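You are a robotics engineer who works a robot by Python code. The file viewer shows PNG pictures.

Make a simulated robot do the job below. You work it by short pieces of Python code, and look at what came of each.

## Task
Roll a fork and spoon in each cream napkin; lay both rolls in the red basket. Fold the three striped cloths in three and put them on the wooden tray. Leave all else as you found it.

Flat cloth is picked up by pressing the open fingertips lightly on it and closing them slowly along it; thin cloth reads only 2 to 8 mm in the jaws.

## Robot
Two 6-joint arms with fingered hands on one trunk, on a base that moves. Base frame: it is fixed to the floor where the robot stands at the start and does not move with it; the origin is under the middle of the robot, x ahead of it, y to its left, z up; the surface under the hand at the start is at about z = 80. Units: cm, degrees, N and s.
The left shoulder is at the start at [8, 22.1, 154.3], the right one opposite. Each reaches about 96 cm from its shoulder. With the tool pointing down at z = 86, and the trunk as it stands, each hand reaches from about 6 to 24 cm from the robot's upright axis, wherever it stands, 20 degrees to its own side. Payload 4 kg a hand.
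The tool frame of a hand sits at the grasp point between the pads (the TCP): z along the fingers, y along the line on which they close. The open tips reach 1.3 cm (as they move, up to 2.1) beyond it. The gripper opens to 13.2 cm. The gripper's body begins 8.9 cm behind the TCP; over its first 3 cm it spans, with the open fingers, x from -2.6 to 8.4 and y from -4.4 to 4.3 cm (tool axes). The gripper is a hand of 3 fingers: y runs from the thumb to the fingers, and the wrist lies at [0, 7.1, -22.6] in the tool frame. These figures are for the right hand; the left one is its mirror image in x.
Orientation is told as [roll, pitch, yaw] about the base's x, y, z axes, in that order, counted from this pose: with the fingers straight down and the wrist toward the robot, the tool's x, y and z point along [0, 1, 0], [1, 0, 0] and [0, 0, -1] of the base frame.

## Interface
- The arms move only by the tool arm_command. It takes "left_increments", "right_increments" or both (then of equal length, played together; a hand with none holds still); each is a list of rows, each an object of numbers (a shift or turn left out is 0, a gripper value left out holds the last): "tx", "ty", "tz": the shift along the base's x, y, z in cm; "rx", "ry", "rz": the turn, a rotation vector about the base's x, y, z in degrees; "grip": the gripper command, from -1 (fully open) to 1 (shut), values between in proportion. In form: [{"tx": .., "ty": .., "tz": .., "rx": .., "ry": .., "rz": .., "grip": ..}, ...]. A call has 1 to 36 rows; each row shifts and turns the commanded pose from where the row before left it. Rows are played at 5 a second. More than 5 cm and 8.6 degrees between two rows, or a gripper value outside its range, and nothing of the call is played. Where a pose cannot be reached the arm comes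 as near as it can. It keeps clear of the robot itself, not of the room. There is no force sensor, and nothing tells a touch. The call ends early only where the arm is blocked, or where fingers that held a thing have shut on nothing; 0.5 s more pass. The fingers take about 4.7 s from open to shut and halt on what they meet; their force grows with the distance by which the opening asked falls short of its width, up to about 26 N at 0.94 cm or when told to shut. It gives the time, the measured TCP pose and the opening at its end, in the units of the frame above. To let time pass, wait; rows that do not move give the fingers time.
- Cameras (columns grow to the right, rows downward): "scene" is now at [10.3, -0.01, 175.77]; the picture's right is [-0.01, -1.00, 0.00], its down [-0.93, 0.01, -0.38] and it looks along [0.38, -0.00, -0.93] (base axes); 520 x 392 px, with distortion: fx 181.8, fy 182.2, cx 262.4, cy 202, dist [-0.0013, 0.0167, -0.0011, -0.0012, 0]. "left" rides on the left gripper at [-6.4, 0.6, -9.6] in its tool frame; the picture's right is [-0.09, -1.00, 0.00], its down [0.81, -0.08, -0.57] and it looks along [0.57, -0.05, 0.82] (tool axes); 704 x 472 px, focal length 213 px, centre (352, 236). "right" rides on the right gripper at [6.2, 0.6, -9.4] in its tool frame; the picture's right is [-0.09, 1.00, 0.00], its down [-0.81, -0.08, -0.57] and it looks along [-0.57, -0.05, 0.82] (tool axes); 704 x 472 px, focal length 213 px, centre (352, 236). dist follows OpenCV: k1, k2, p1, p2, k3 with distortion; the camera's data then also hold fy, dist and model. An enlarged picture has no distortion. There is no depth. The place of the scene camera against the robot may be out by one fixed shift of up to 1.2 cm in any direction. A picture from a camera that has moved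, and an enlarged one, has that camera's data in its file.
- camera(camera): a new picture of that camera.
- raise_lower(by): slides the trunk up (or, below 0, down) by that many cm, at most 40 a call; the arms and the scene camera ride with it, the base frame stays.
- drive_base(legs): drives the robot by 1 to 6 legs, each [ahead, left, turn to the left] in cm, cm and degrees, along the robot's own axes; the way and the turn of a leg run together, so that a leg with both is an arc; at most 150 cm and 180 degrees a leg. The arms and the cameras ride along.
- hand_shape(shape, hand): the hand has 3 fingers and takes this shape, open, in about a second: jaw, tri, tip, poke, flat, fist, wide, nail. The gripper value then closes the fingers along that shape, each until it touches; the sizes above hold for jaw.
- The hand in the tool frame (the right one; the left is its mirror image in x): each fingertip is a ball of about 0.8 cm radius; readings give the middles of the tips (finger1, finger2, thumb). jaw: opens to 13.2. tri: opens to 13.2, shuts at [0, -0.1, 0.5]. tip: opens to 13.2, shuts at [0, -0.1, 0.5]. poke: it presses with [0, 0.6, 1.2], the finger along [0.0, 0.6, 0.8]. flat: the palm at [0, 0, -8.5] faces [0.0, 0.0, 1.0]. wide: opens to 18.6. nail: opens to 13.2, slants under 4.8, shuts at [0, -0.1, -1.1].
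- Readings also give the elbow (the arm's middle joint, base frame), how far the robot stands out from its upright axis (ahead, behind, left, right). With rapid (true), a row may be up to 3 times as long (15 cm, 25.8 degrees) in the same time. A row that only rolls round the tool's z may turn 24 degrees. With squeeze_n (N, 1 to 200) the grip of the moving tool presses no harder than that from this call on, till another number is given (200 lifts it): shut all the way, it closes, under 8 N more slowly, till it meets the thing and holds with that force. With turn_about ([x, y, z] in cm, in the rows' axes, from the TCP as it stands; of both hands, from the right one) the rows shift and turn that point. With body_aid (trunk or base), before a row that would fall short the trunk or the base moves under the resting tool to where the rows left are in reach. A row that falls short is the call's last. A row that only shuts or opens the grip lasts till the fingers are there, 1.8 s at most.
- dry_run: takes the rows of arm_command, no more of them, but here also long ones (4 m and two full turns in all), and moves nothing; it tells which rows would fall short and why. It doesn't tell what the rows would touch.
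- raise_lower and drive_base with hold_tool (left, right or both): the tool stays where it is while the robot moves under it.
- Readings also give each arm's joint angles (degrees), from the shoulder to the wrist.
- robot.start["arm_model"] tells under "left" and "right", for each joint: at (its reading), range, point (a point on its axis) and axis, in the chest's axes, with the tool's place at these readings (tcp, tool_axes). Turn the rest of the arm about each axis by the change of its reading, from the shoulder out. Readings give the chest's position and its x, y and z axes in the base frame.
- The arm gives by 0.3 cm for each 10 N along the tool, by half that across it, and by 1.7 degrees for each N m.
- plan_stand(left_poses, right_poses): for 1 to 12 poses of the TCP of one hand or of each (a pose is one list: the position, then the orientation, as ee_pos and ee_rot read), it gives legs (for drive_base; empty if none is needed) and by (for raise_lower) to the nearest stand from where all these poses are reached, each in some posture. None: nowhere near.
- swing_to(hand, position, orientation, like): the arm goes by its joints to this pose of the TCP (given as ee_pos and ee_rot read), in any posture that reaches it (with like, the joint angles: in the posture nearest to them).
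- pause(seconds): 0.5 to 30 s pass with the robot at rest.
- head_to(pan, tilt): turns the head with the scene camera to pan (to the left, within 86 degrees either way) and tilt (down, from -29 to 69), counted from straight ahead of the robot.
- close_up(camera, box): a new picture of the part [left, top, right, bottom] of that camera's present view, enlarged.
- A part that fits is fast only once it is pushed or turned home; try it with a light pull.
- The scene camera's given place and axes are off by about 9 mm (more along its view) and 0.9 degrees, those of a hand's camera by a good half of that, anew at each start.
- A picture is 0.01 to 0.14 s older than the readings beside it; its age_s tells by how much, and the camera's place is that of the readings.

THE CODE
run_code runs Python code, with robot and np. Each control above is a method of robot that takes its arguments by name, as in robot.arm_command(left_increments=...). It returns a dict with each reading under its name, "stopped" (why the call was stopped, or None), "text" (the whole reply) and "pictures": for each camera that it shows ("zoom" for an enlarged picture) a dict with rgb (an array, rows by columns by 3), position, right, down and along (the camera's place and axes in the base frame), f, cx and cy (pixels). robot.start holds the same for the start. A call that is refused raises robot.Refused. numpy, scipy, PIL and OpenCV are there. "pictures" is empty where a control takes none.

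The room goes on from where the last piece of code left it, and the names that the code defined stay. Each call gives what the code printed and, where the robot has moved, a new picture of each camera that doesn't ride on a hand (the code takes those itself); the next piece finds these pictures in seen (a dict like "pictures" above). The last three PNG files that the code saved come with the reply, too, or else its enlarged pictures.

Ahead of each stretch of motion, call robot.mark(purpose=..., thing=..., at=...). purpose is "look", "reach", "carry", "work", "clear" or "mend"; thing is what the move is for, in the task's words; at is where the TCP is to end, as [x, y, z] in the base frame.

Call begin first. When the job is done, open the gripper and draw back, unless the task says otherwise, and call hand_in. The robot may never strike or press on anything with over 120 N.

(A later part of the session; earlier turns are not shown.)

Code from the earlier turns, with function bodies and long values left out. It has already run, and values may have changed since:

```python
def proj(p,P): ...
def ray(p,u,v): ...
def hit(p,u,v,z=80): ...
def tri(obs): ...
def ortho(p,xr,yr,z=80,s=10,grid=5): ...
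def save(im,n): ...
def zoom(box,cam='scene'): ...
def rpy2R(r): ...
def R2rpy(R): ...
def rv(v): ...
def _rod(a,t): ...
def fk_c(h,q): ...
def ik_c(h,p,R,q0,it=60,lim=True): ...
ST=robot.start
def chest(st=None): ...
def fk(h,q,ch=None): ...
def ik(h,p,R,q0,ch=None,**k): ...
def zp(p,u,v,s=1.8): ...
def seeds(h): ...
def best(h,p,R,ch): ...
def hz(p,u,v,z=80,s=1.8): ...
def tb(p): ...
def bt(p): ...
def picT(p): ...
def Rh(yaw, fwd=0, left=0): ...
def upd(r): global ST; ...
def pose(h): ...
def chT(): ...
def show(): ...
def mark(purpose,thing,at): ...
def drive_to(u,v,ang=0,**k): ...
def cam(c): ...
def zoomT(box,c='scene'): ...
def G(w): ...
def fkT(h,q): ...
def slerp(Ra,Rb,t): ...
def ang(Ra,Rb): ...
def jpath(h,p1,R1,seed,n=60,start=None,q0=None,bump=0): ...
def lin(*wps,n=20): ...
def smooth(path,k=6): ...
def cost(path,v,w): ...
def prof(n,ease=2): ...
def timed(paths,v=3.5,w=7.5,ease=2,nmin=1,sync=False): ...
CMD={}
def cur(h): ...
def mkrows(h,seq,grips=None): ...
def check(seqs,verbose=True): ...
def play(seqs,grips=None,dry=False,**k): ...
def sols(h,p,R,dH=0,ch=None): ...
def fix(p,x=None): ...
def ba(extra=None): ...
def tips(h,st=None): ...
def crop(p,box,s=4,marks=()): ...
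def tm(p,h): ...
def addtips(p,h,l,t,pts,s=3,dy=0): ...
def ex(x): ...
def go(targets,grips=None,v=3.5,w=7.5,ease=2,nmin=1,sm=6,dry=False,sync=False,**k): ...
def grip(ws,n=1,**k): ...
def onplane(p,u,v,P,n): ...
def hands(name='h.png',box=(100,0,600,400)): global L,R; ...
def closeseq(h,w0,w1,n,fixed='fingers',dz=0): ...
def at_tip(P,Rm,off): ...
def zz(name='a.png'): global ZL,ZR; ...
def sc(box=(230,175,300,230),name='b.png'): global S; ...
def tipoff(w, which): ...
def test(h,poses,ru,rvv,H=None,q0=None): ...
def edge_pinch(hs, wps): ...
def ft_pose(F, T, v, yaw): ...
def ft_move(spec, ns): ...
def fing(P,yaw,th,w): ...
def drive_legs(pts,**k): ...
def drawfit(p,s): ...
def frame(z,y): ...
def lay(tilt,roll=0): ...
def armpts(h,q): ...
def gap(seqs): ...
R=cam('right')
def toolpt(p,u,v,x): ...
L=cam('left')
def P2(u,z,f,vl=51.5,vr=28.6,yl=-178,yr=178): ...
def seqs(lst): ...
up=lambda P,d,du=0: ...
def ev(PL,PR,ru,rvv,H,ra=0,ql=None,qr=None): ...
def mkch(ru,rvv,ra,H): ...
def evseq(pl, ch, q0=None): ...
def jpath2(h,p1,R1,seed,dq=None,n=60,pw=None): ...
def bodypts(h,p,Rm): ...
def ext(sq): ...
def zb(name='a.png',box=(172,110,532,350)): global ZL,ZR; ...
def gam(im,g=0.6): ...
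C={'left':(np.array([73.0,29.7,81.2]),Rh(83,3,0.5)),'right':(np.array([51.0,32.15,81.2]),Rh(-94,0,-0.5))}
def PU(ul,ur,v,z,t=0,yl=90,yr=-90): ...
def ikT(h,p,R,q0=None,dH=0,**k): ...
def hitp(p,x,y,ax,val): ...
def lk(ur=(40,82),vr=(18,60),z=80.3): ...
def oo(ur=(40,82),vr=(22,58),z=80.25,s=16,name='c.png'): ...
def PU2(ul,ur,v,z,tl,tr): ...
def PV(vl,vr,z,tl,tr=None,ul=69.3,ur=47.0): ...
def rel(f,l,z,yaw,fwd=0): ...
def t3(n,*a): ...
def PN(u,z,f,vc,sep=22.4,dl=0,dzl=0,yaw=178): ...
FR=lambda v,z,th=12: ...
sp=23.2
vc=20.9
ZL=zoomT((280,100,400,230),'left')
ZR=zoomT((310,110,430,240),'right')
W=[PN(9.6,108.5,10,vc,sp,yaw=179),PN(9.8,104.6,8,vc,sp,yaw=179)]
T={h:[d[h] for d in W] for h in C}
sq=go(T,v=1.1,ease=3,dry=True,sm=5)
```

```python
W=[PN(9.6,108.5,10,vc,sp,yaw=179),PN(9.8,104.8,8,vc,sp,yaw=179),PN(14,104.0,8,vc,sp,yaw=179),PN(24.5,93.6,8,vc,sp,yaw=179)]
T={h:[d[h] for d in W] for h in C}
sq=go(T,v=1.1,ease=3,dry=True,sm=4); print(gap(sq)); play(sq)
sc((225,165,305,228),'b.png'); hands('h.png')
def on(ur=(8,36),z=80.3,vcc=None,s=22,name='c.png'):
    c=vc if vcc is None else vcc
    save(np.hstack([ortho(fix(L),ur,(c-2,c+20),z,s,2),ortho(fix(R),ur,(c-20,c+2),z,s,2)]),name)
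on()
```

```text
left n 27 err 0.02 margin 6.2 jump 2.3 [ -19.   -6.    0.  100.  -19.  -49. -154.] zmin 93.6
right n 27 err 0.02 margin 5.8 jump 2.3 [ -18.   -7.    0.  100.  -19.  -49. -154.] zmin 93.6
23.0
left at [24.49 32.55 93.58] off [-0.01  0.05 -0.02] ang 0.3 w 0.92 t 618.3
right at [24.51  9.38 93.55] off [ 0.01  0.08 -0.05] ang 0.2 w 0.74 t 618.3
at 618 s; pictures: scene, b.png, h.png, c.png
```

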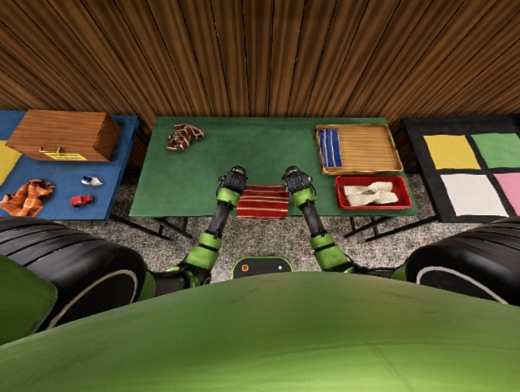

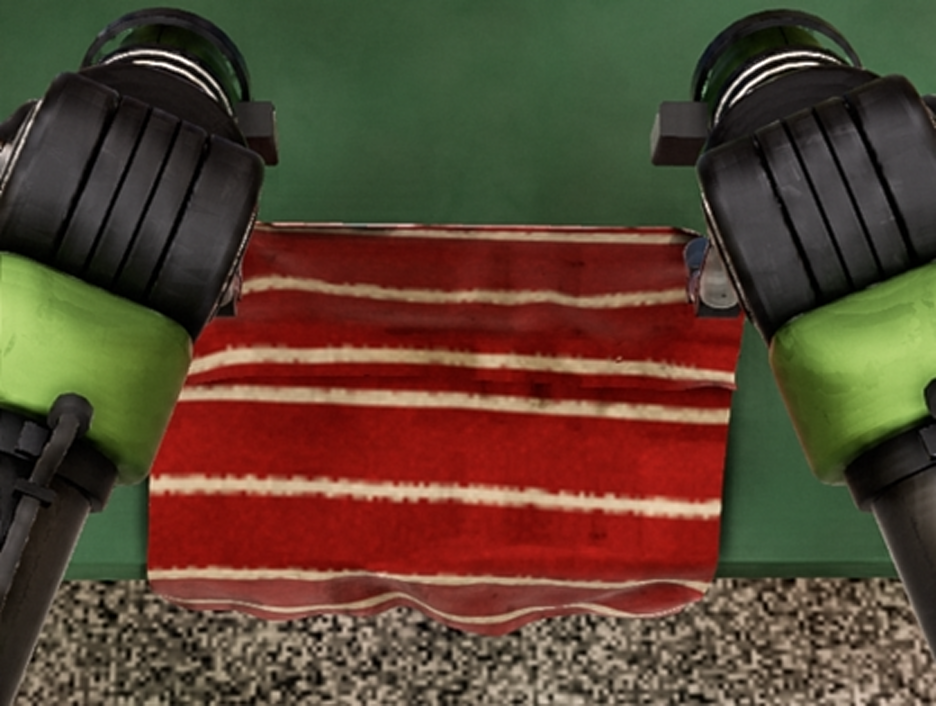

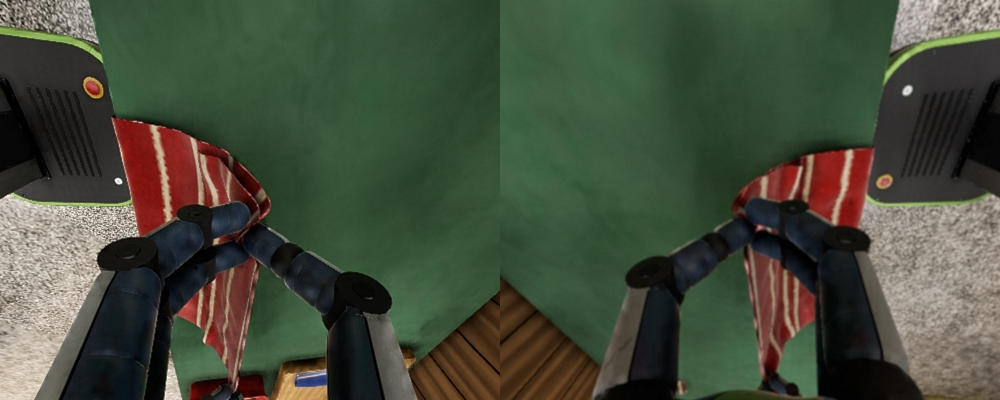

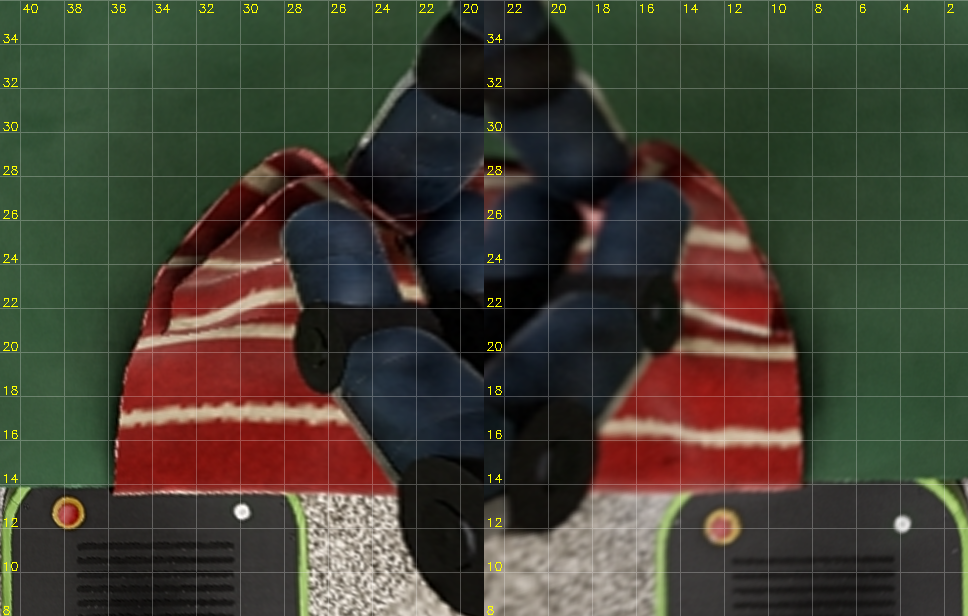

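```python
W=[PN(30.5,90,3,vc,sp,yaw=179),PN(34,85,-6,vc,sp,dl=-0.6,yaw=179)]
T={h:[d[h] for d in W] for h in C}
sq=go(T,v=1.2,ease=3,dry=True,sm=4); print(gap(sq)); play(sq)
sc((225,165,305,228),'b.png'); hands('h.png'); on((8,40))
```

```text
left n 14 err 0.02 margin 11.6 jump 4.9 [ -13.   18.    0.   58.  -11.  -44. -160.] zmin 85.0
right n 14 err 0.02 margin 11.4 jump 5.1 [ -12.   19.    0.   57.  -11.  -44. -161.] zmin 85.0
23.0
left at [33.39 32.56 84.99] off [-0.01  0.06 -0.01] ang 0.3 w 0.92 t 621.6
right at [33.99  9.36 84.97] off [-0.01  0.06 -0.03] ang 0.4 w 0.74 t 621.6
at 622 s; pictures: scene, b.png, h.png, c.png
```

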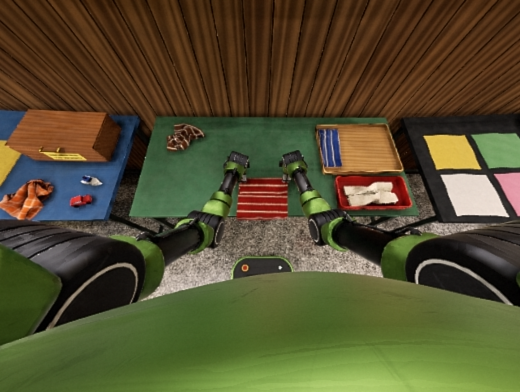

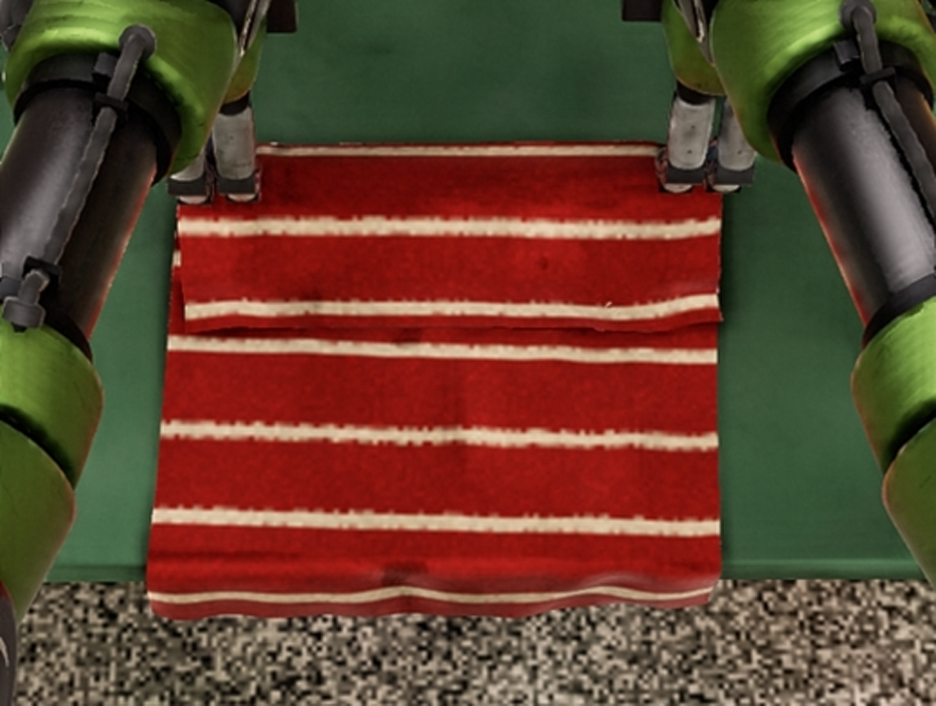

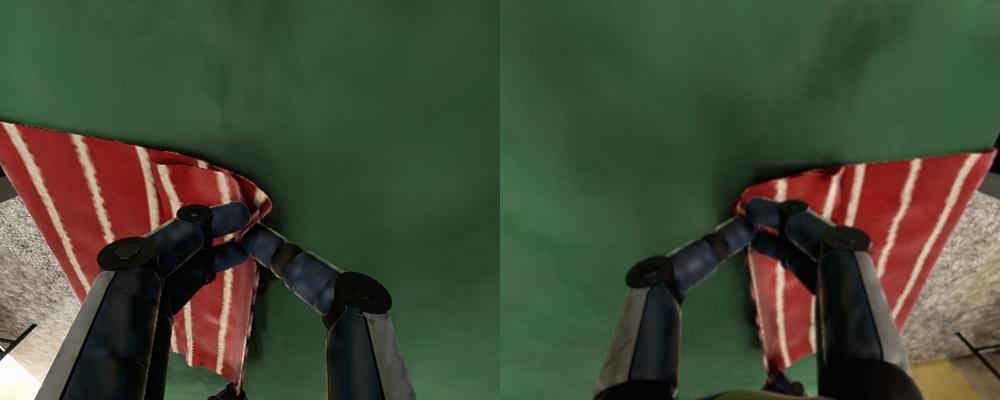

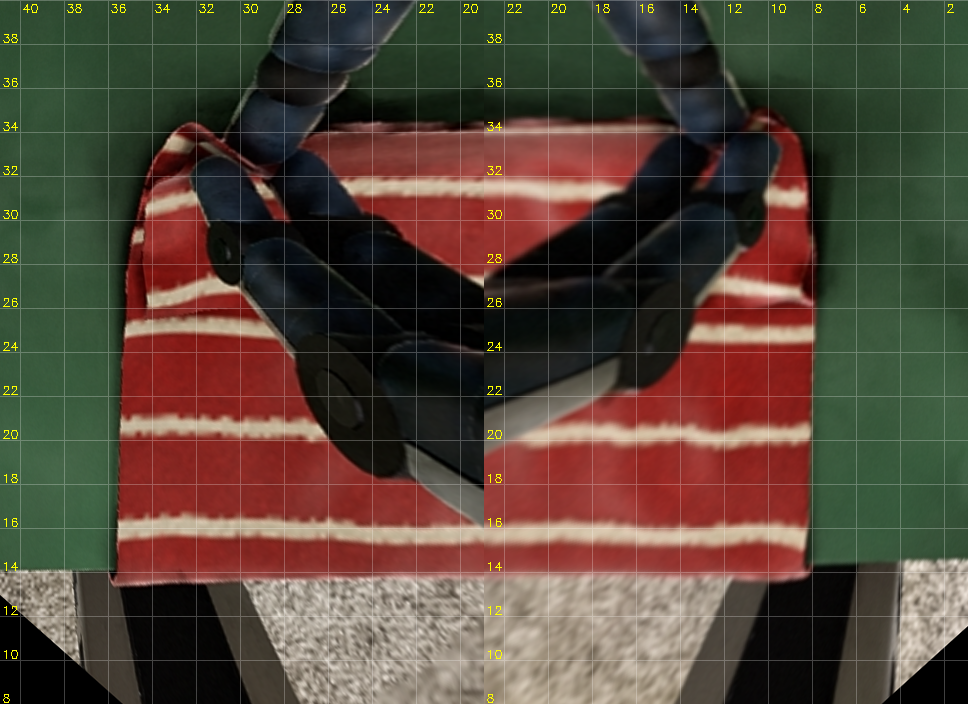

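```python
W=[PN(36.3,85,-6,vc,sp,dl=-0.9,yaw=179)]
go({h:[d[h] for d in W] for h in C},v=0.7)
W=[PN(32,88.5,-2,vc,sp,dl=-0.5,yaw=179),PN(25.8,93.8,4,vc,sp,dl=0,yaw=179)]
go({h:[d[h] for d in W] for h in C},v=1.3,ease=3)
sc((225,165,305,228),'b.png'); hands('h.png'); on((8,40))
```

```text
left at [35.39 32.55 84.99] off [-0.01  0.05 -0.01] ang 0.3 w 0.92 t 623.4
right at [36.28  9.41 84.93] off [-0.02  0.11 -0.07] ang 0.4 w 0.74 t 623.4
left at [25.81 32.55 93.82] off [0.01 0.05 0.02] ang 0.4 w 0.92 t 626.6
right at [25.77  9.4  93.79] off [-0.03  0.1  -0.01] ang 0.5 w 0.74 t 626.6
at 627 s; pictures: scene, b.png, h.png, c.png
```

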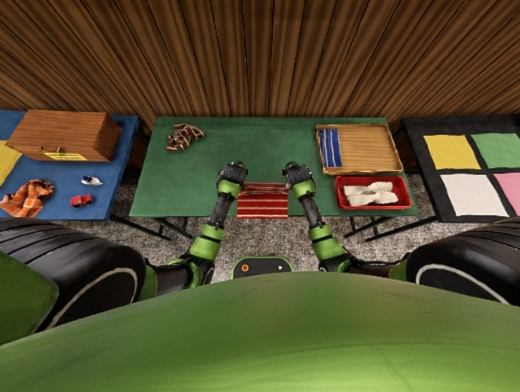

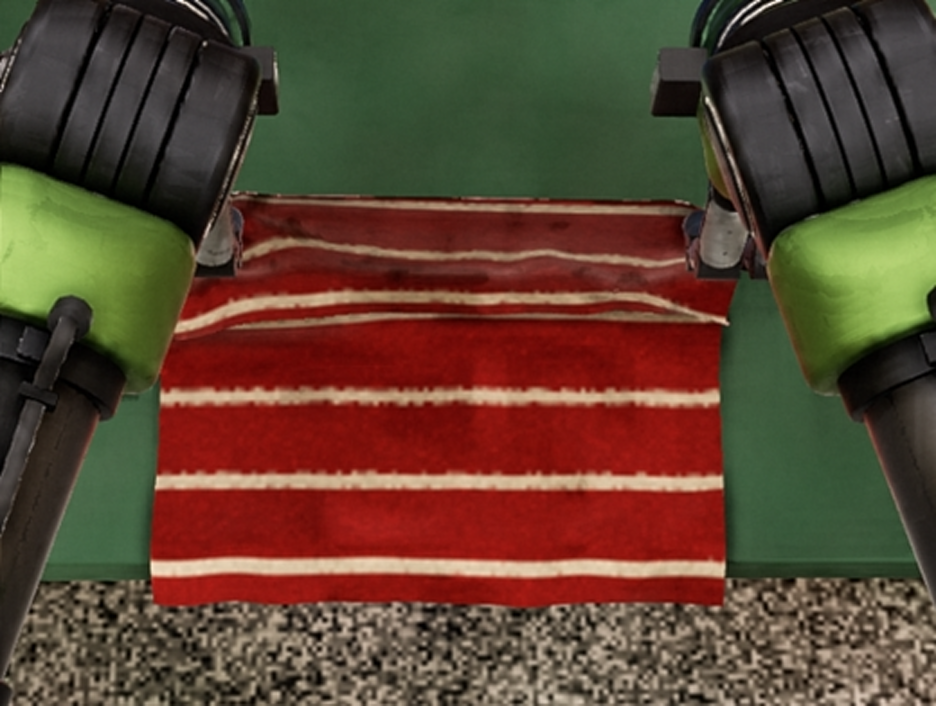

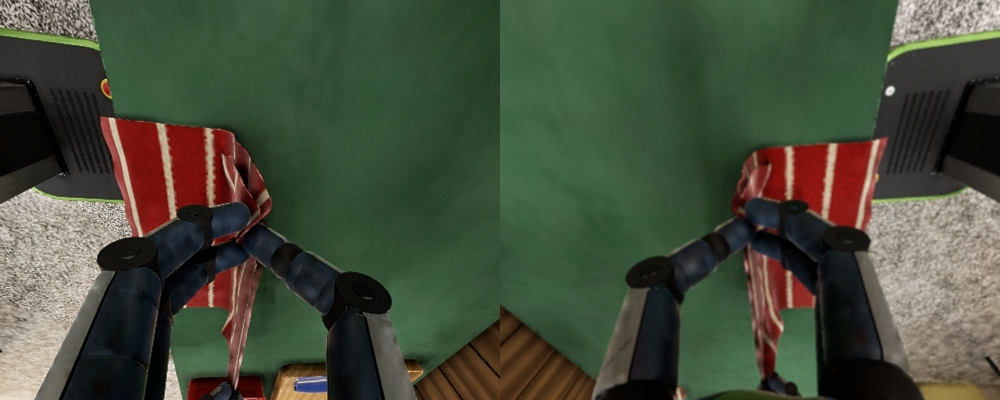

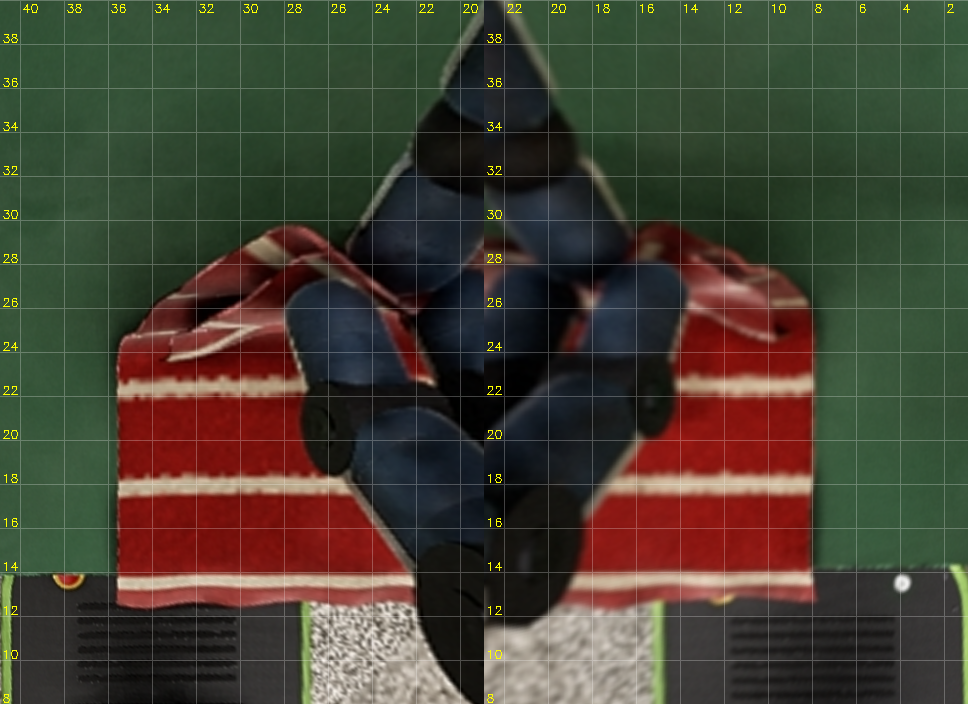

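```python
W=[PN(25.2,90.9,5,vc,sp,yaw=179),PN(22,90.1,8,vc,sp,yaw=179),PN(19.8,88.3,12,vc,sp,yaw=179)]
go({h:[d[h] for d in W] for h in C},v=0.9,ease=3,sm=3)
sc((225,165,305,228),'b.png'); zb('a.png',(200,90,500,290))
```

```text
left at [19.86 32.57 88.36] off [0.06 0.07 0.06] ang 0.5 w 0.92 t 629.9
right at [19.83  9.39 88.3 ] off [0.03 0.09 0.  ] ang 0.5 w 0.74 t 629.9
at 630 s; pictures: scene, b.png, a.png
```

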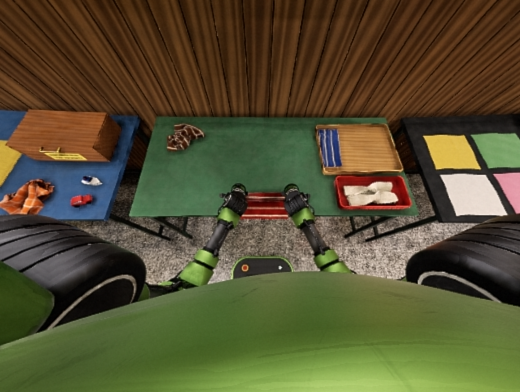

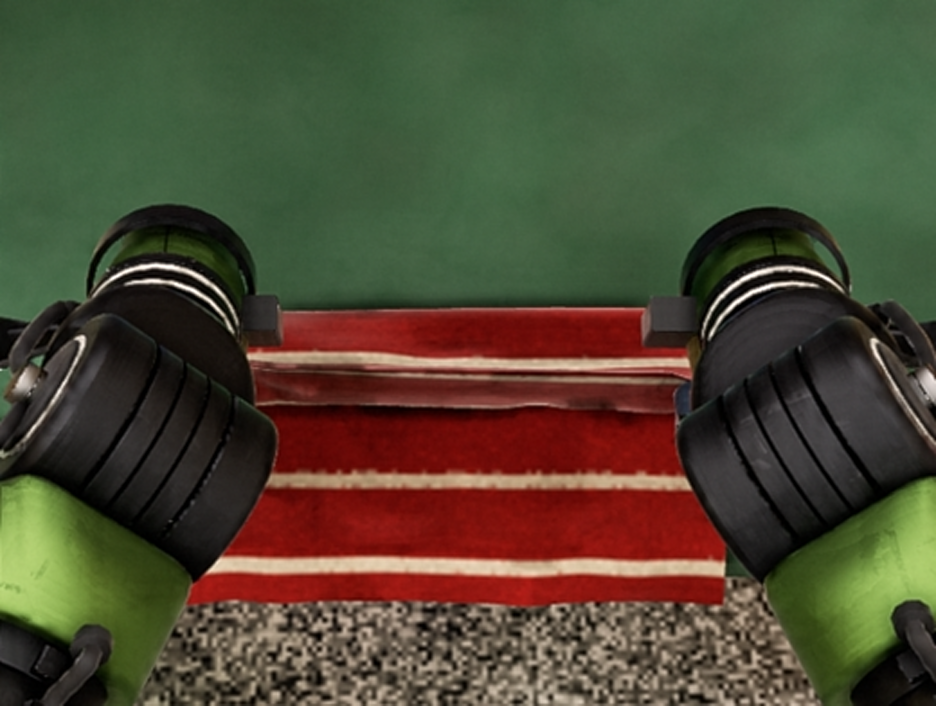

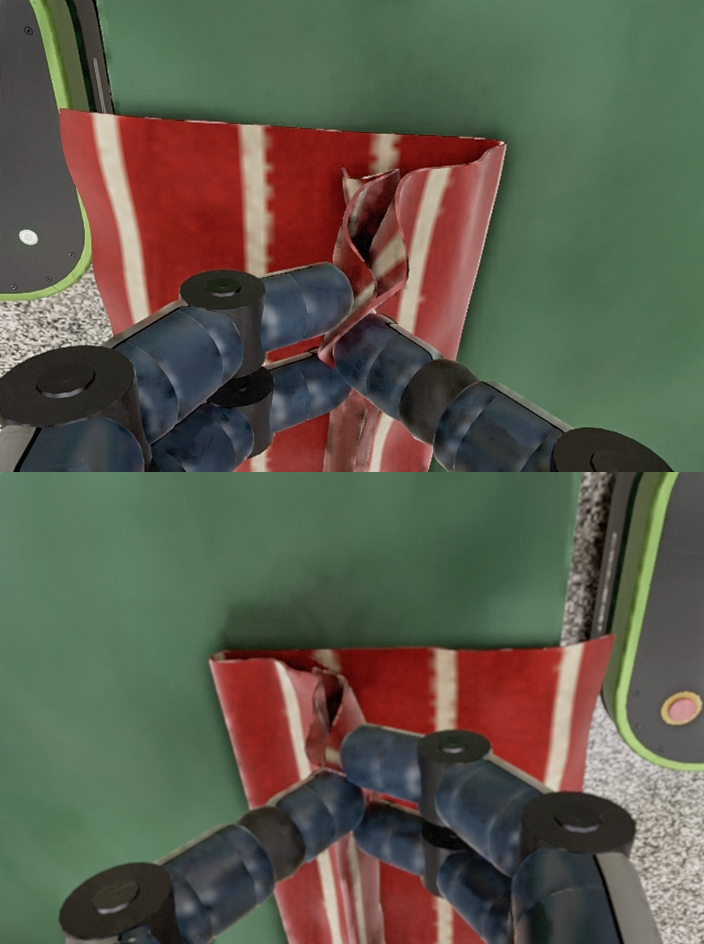

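```python
W=[PN(16.3,85.3,19,vc+0.4,sp,yaw=179),PN(12.6,82.3,28,vc+0.6,sp,yaw=179)]
go({h:[d[h] for d in W] for h in C},v=0.9,w=4,ease=3,sm=3); vc+=0.6
sc((225,165,305,228),'b.png'); zb('a.png',(200,90,500,290)); hands('h.png'); on((8,32),81); print(tips('left'),tips('right'))
```

```text
left at [12.56 33.17 82.36] off [-0.04  0.07  0.06] ang 0.3 w 0.9 t 634.0
right at [12.53  9.93 82.29] off [-0.07  0.03 -0.01] ang 0.4 w 0.74 t 634.0
[[11.99564112 34.34799242 81.673065  ]
 [12.21950041 32.01118408 81.84573166]
 [12.99970361 33.19374744 82.60423471]] [[12.06487024  8.80296345 81.84670463]
 [12.09512345 11.15370241 81.77382733]
 [12.9461386   9.95673271 82.54612051]]
at 634 s; pictures: scene, a.png, h.png, c.png
```

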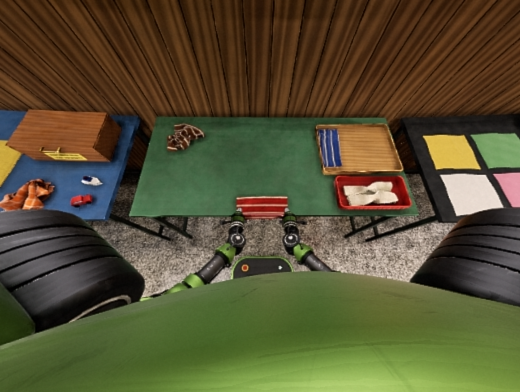

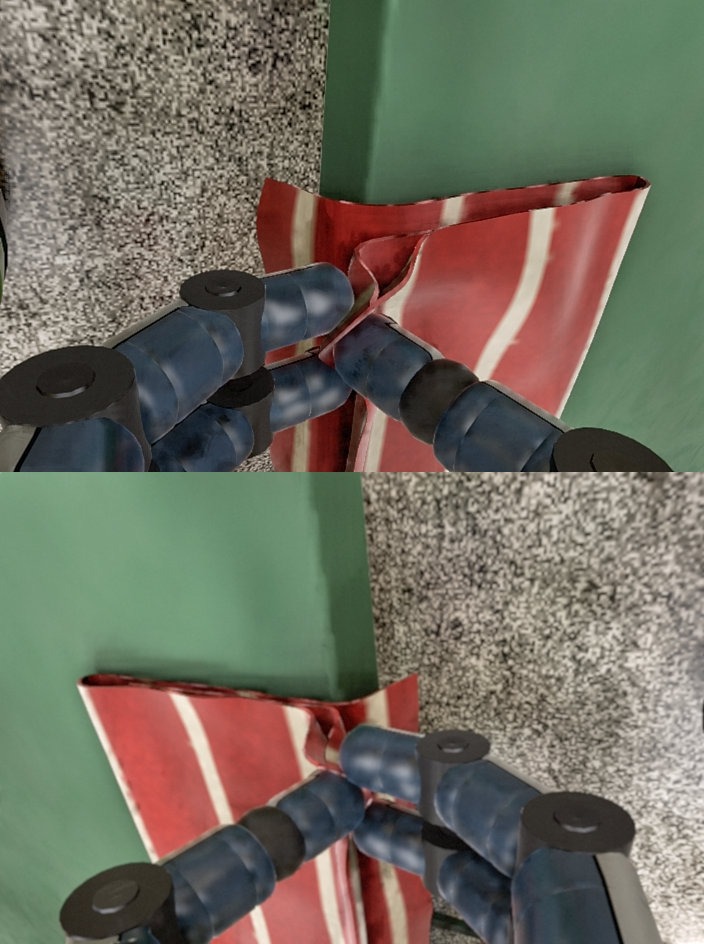

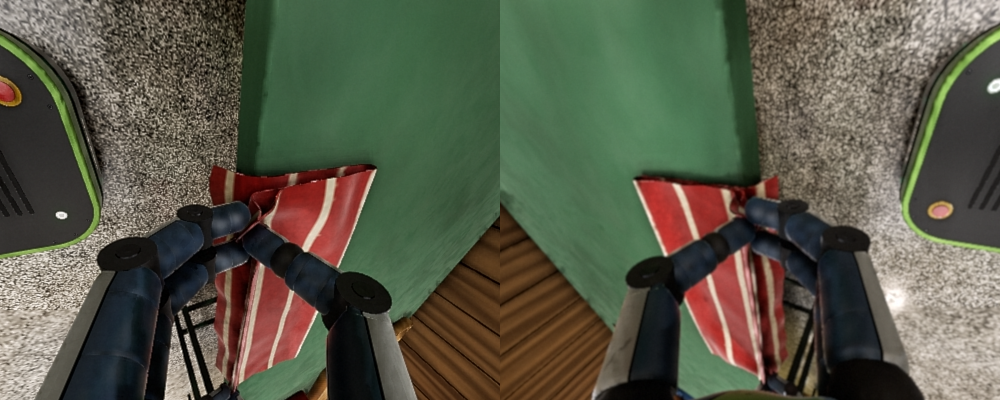

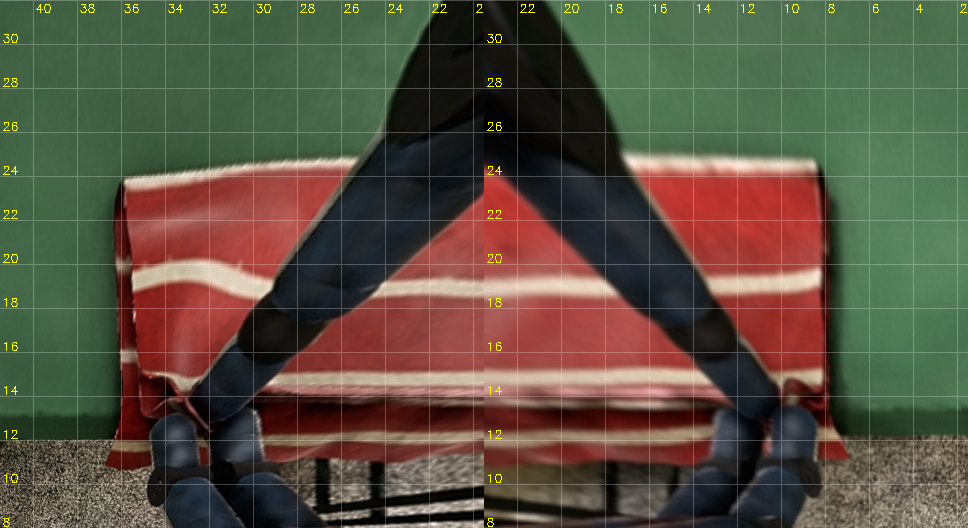

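```python
for v_ in(35.7,36.0): print('L corner',np.round(hitp(fix(ZL),266,179,1,v_),1),'s9',np.round(hitp(fix(ZL),309,193,1,v_),1),'s8',np.round(hitp(fix(ZL),456,197,1,v_),1))
for v_ in(8.3,8.0): print('R corner',np.round(hitp(fix(ZR),417,202,1,v_),1),'s9',np.round(hitp(fix(ZR),376,221,1,v_),1))
sc((235,188,295,226),'b.png')
```

```text
L corner [12.  35.7 78. ] s9 [12.7 35.7 79.2] s8 [16.6 35.7 80.2]
L corner [11.6 36.  78.9] s9 [12.3 36.  80. ] s8 [15.9 36.  81. ]
R corner [12.6  8.3 77.5] s9 [13.2  8.3 79.2]
R corner [12.3  8.  78.3] s9 [12.9  8.  79.9]
at 634 s; pictures: b.png
```

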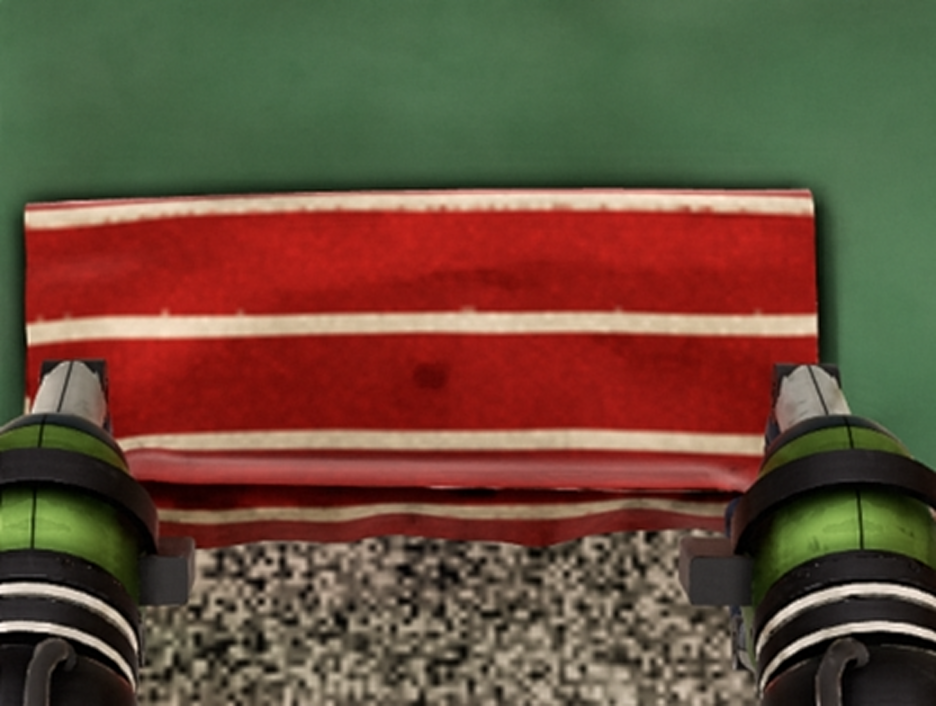

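```python
mark('reach','red striped cloth',[13.1,10.4,80.6])
def ft_seq(spec,ns):
    seq={};ws={}
    for h,(v,yaw,W) in spec.items():
        seq[h]=[];ws[h]=[]
        for a,b,n in zip(W[:-1],W[1:],ns):
            for t in np.linspace(0,1,n+1)[1:]:
                P,w=ft_pose(np.array(a[0])*(1-t)+np.array(b[0])*t,np.array(a[1])*(1-t)+np.array(b[1])*t,v,yaw); seq[h].append(P); ws[h].append(w)
    return seq,ws
Wf=[((11.9,81.5),(13.7,82.6)),((10.6,80.9),(14.5,83.1)),((9.3,78.0),(15.8,82.7)),((10.6,76.2),(17,82.4)),((12.7,76.2),(17.4,82.3)),((12.45,77.9),(16.2,82.0)),((12.5,79.3),(15.0,81.8))]
sq,ws=ft_seq({'left':(33.1,-179,Wf),'right':(10.3,179,Wf)},[4,6,4,3,4,4])
print(check(sq),gap(sq),np.round(ws['left'],1))
```

```text
left n 25 err 0.02 margin 34.9 jump 5.1 [ -44.  -19.    0.   68. -119.  -52.  -41.] zmin 79.5
right n 25 err 0.02 margin 39.3 jump 5.2 [ -47.  -18.    0.   68. -115.  -55.  -44.] zmin 79.5
True 22.4 [1.  1.6 2.2 2.8 3.4 3.9 4.5 5.1 5.7 6.3 6.5 6.7 7.  7.2 6.8 6.4 6.  5.5 4.9 4.4 3.9 3.4 2.8 2.3 1.8]
at 634 s; pictures: none, as the robot has not moved
```

```python
play(sq,ws); print(tips('left'),tips('right'))
zb('a.png',(220,110,480,283)); sc((235,188,295,226),'b.png')
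```

```text
left at [13.41 33.16 80.95] off [-0.04  0.1   0.09] ang 0.2 w 1.84 t 639.7
right at [13.34 10.32 80.88] off [-0.11 -0.01  0.02] ang 0.3 w 1.31 t 639.7
[[12.52816203 34.38951655 79.38704711]
 [12.55120839 31.98977417 79.41542677]
 [14.90249304 33.18163548 81.95145262]] [[12.73823862  9.13338936 79.85115439]
 [12.77490115 11.54429385 79.73075744]
 [13.96920318 10.36695921 81.35326347]]
at 640 s; pictures: scene, a.png, b.png
```

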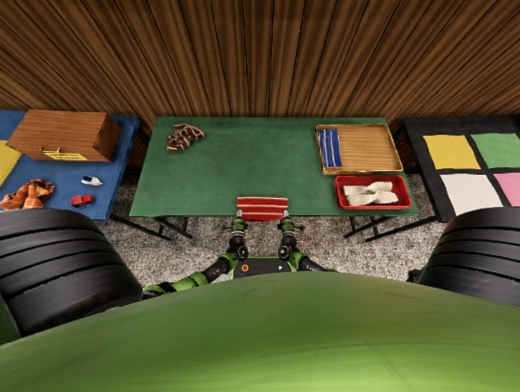

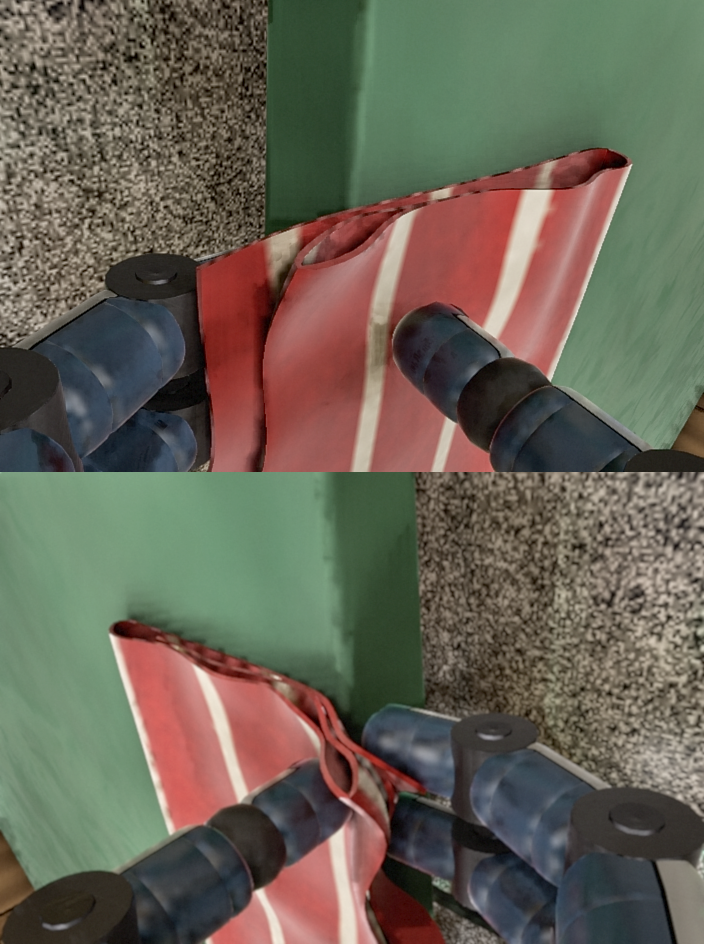

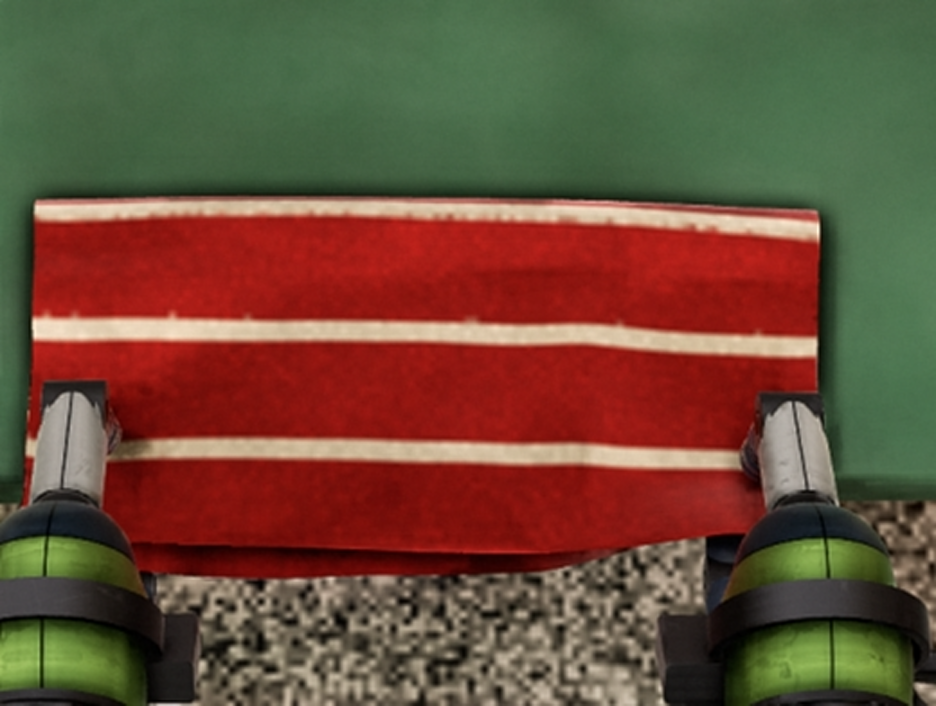

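```python
p=zoomT((290,160,430,300),'right'); q=zoomT((230,300,400,430),'left'); save(np.vstack([p['rgb'],q['rgb']]),'a.png'); sc((270,205,295,228),'b.png')
```

```text
at 640 s; pictures: a.png, b.png
```

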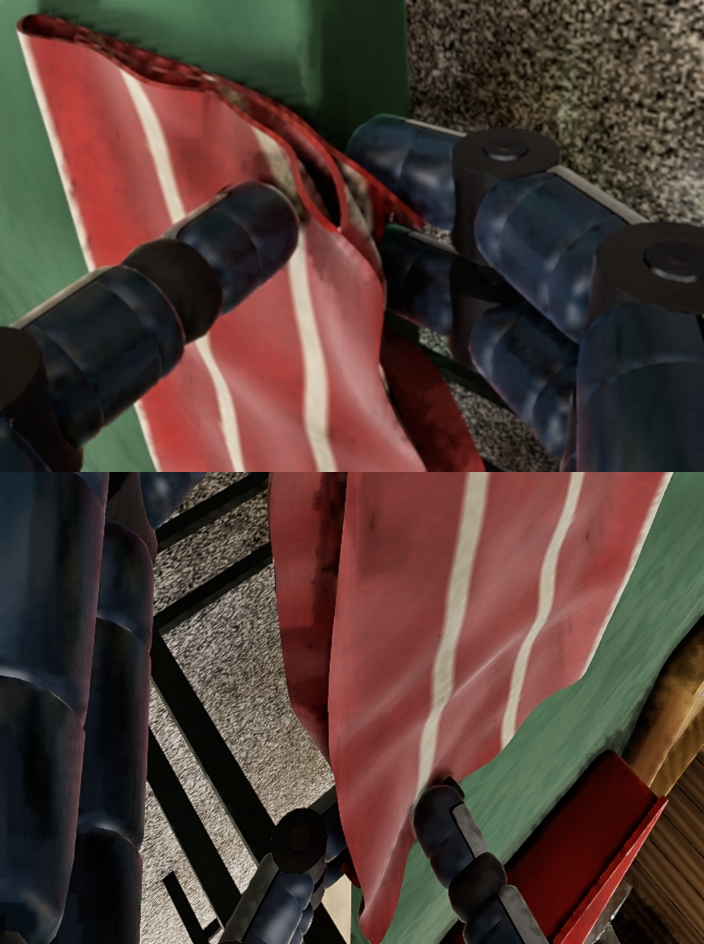

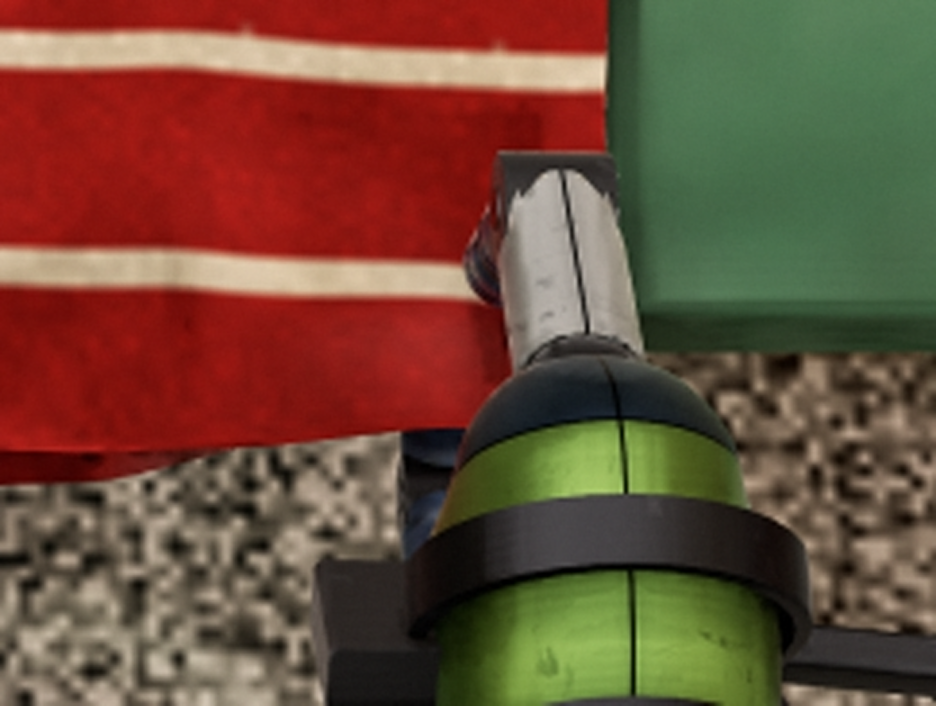

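```python
Wf=[((12.5,79.3),(15.0,81.8)),((12.55,79.85),(13.8,81.35))]
sq,ws=ft_seq({'left':(33.1,-179,Wf),'right':(10.3,179,Wf)},[4])
play({h:sq[h]+[sq[h][-1]]*2 for h in sq},{'left':ws['left']+[0,0],'right':[0]*6})
mark('carry','red striped cloth',[61.5,-54.5,83])
vc=21.7; sp=22.8
W=[PN(13.3,82.5,42,vc,sp,yaw=179),PN(18,89,30,vc,sp,yaw=179),PN(27,97,22,vc,sp,yaw=179),PN(36,100,22,vc,sp,yaw=179)]
sq=go({h:[d[h] for d in W] for h in C},v=1.8,w=5,ease=3,dry=True,sm=4); print(gap(sq)); play(sq)
sc((225,135,305,200),'b.png'); zb('a.png',(200,80,500,280))
```

```text
left at [12.82 33.13 81.14] off [-0.03  0.05  0.25] ang 0.4 w 0.0 t 642.5
right at [12.82 10.3  80.94] off [-0.04 -0.01  0.05] ang 0.2 w 0.76 t 642.5
left n 21 err 0.01 margin 16.4 jump 12.9 [ -15.    3.    0.   95.  -21.  -39. -156.] zmin 81.2
right n 21 err 0.01 margin 19.4 jump 11.5 [ -16.    4.    0.   95.  -24.  -40. -153.] zmin 81.2
22.5
left at [ 35.96  33.2  100.07] off [-0.04  0.1   0.07] ang 0.3 w 0.0 t 647.3
right at [ 36.    10.32 100.01] off [-0.    0.02  0.01] ang 0.4 w 0.74 t 647.3
at 648 s; pictures: scene, b.png, a.png
```

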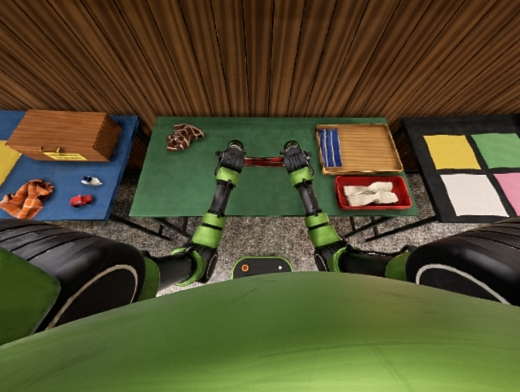

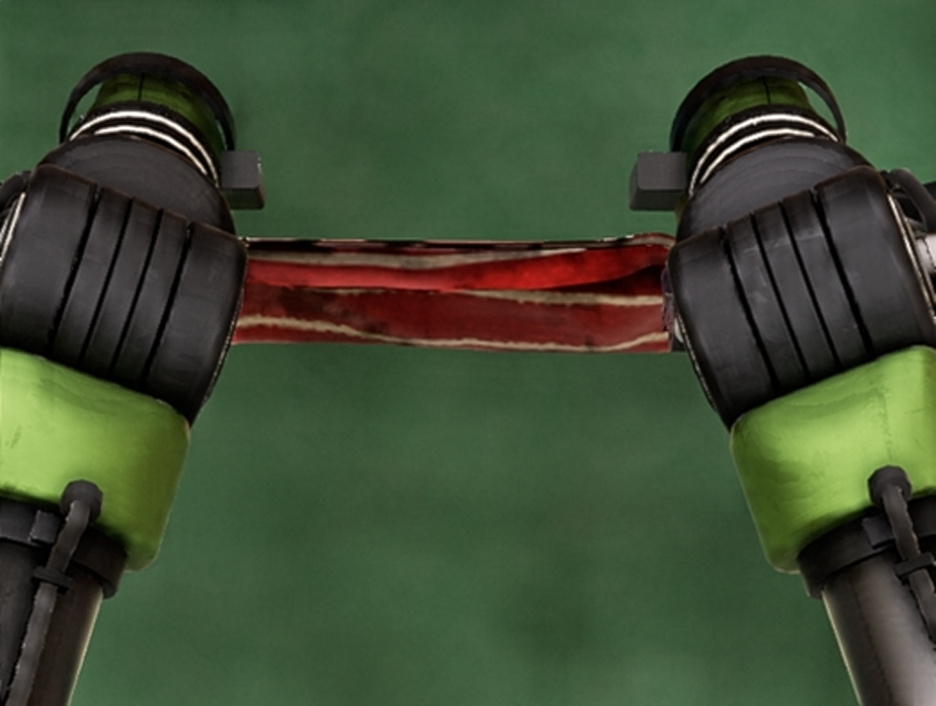

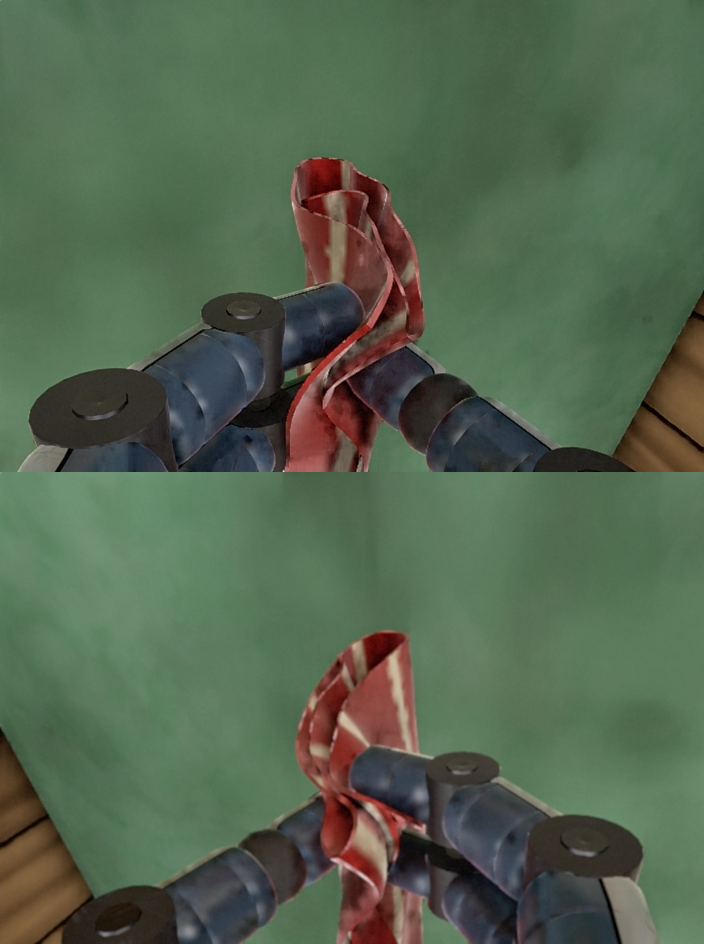

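```python
sc((330,200,430,260),'b.png'); p0=fix(cam('scene'))
print('foot',hit(p0,367,239,2)); print('base front',[np.round(hit(p0,262,256.5,z),1) for z in(15,20,25,30)])
q0={h:np.array(ST[h+'_joint angles']) for h in C}
for ru in(-18,-15,-12):
  for H in(154,146,140,134):
    o=[]
    for a in[(ru+61,100+H-154,22),(72.5,94,25),(72.5,94,35),(67,88,30),(62,83,30),(58,94,25),(47,83.3,25)]:
        r=evseq([PN(*a,0,22.8,yaw=179)],mkch(ru,0,0,H),q0); o.append(None if not r else (min(r['mg']),int(r['ql'][3])))
    print(ru,H,o)
```

```text
foot [ 16.1897899  -77.21792084   2.        ]
base front [array([-1.1, 21.8, 15. ]), array([-1.6, 21.8, 20. ]), array([-2.1, 21.8, 25. ]), array([-2.5, 21.8, 30. ])]
-18 154 [(18, 97), None, None, None, None, (38, 50), (48, 50)]
-18 146 [(18, 97), None, None, None, None, (17, 69), (37, 73)]
-18 140 [(18, 97), None, (15, 18), (34, 36), (43, 45), (12, 78), (23, 85)]
-18 134 [(18, 97), (17, 31), (26, 42), (21, 53), (25, 60), (8, 86), (16, 95)]
-15 154 [(18, 97), None, None, None, None, (32, 60), (56, 58)]
-15 146 [(18, 97), None, None, (26, 29), (33, 35), (17, 77), (37, 79)]
-15 140 [(18, 97), (21, 36), (38, 44), (31, 51), (40, 56), (11, 86), (25, 91)]
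-15 134 [(18, 97), (12, 49), (19, 56), (17, 63), (22, 69), (8, 92), (17, 101)]
-12 154 [(18, 97), None, None, None, None, (30, 68), (62, 64)]
-12 146 [(18, 97), (30, 36), (39, 41), (44, 46), (46, 48), (17, 83), (38, 84)]
-12 140 [(18, 97), (15, 52), (28, 56), (26, 61), (36, 65), (12, 92), (26, 96)]
-12 134 [(18, 97), (10, 61), (16, 66), (16, 72), (21, 77), (8, 99), (19, 105)]
at 648 s; pictures: b.png
```

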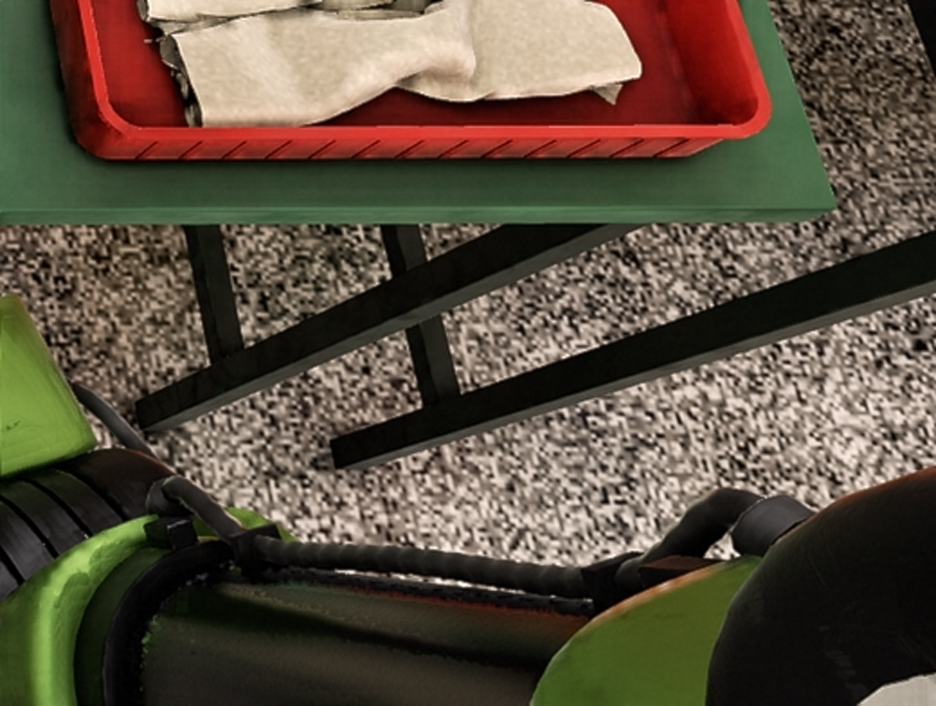

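```python
drive_to(-13.3,-43.5,0); CMD.clear(); show()
upd(robot.raise_lower(by=-10,hold_tool='both')); CMD.clear(); show()
sc((200,105,330,215),'b.png'); hands('h.png')
save(ortho(fix(S),(34,84),(-66,-6),83,15,5),'c.png')
```

```text
left [ 47.34 -32.6  100.11] [  0.6  22.  180. ] w 0.0 jaw q [-14.9, 2.4, 0.0, 96.9, -20.9, -39.9, -156.0]
right [ 47.   -55.45 100.06] [ -0.4  21.8 178.2] w 0.74 jaw q [-16.3, 2.7, 0.0, 96.5, -23.5, -40.8, -153.1]
robot [-14.39 -44.09] -0.6 H 154.0 t 651.7
left [ 47.41 -32.83 100.16] [  0.5  22.  179.9] w 0.0 jaw q [-15.0, 5.2, 0.0, 110.2, -16.2, -55.3, -162.9]
right [ 47.06 -55.6  100.07] [ -0.4  21.8 178.2] w 0.74 jaw q [-16.3, 5.5, 0.0, 109.8, -18.4, -55.9, -160.7]
robot [-14.39 -44.12] -0.6 H 144.27 t 653.7
at 654 s; pictures: scene, b.png, h.png, c.png
```

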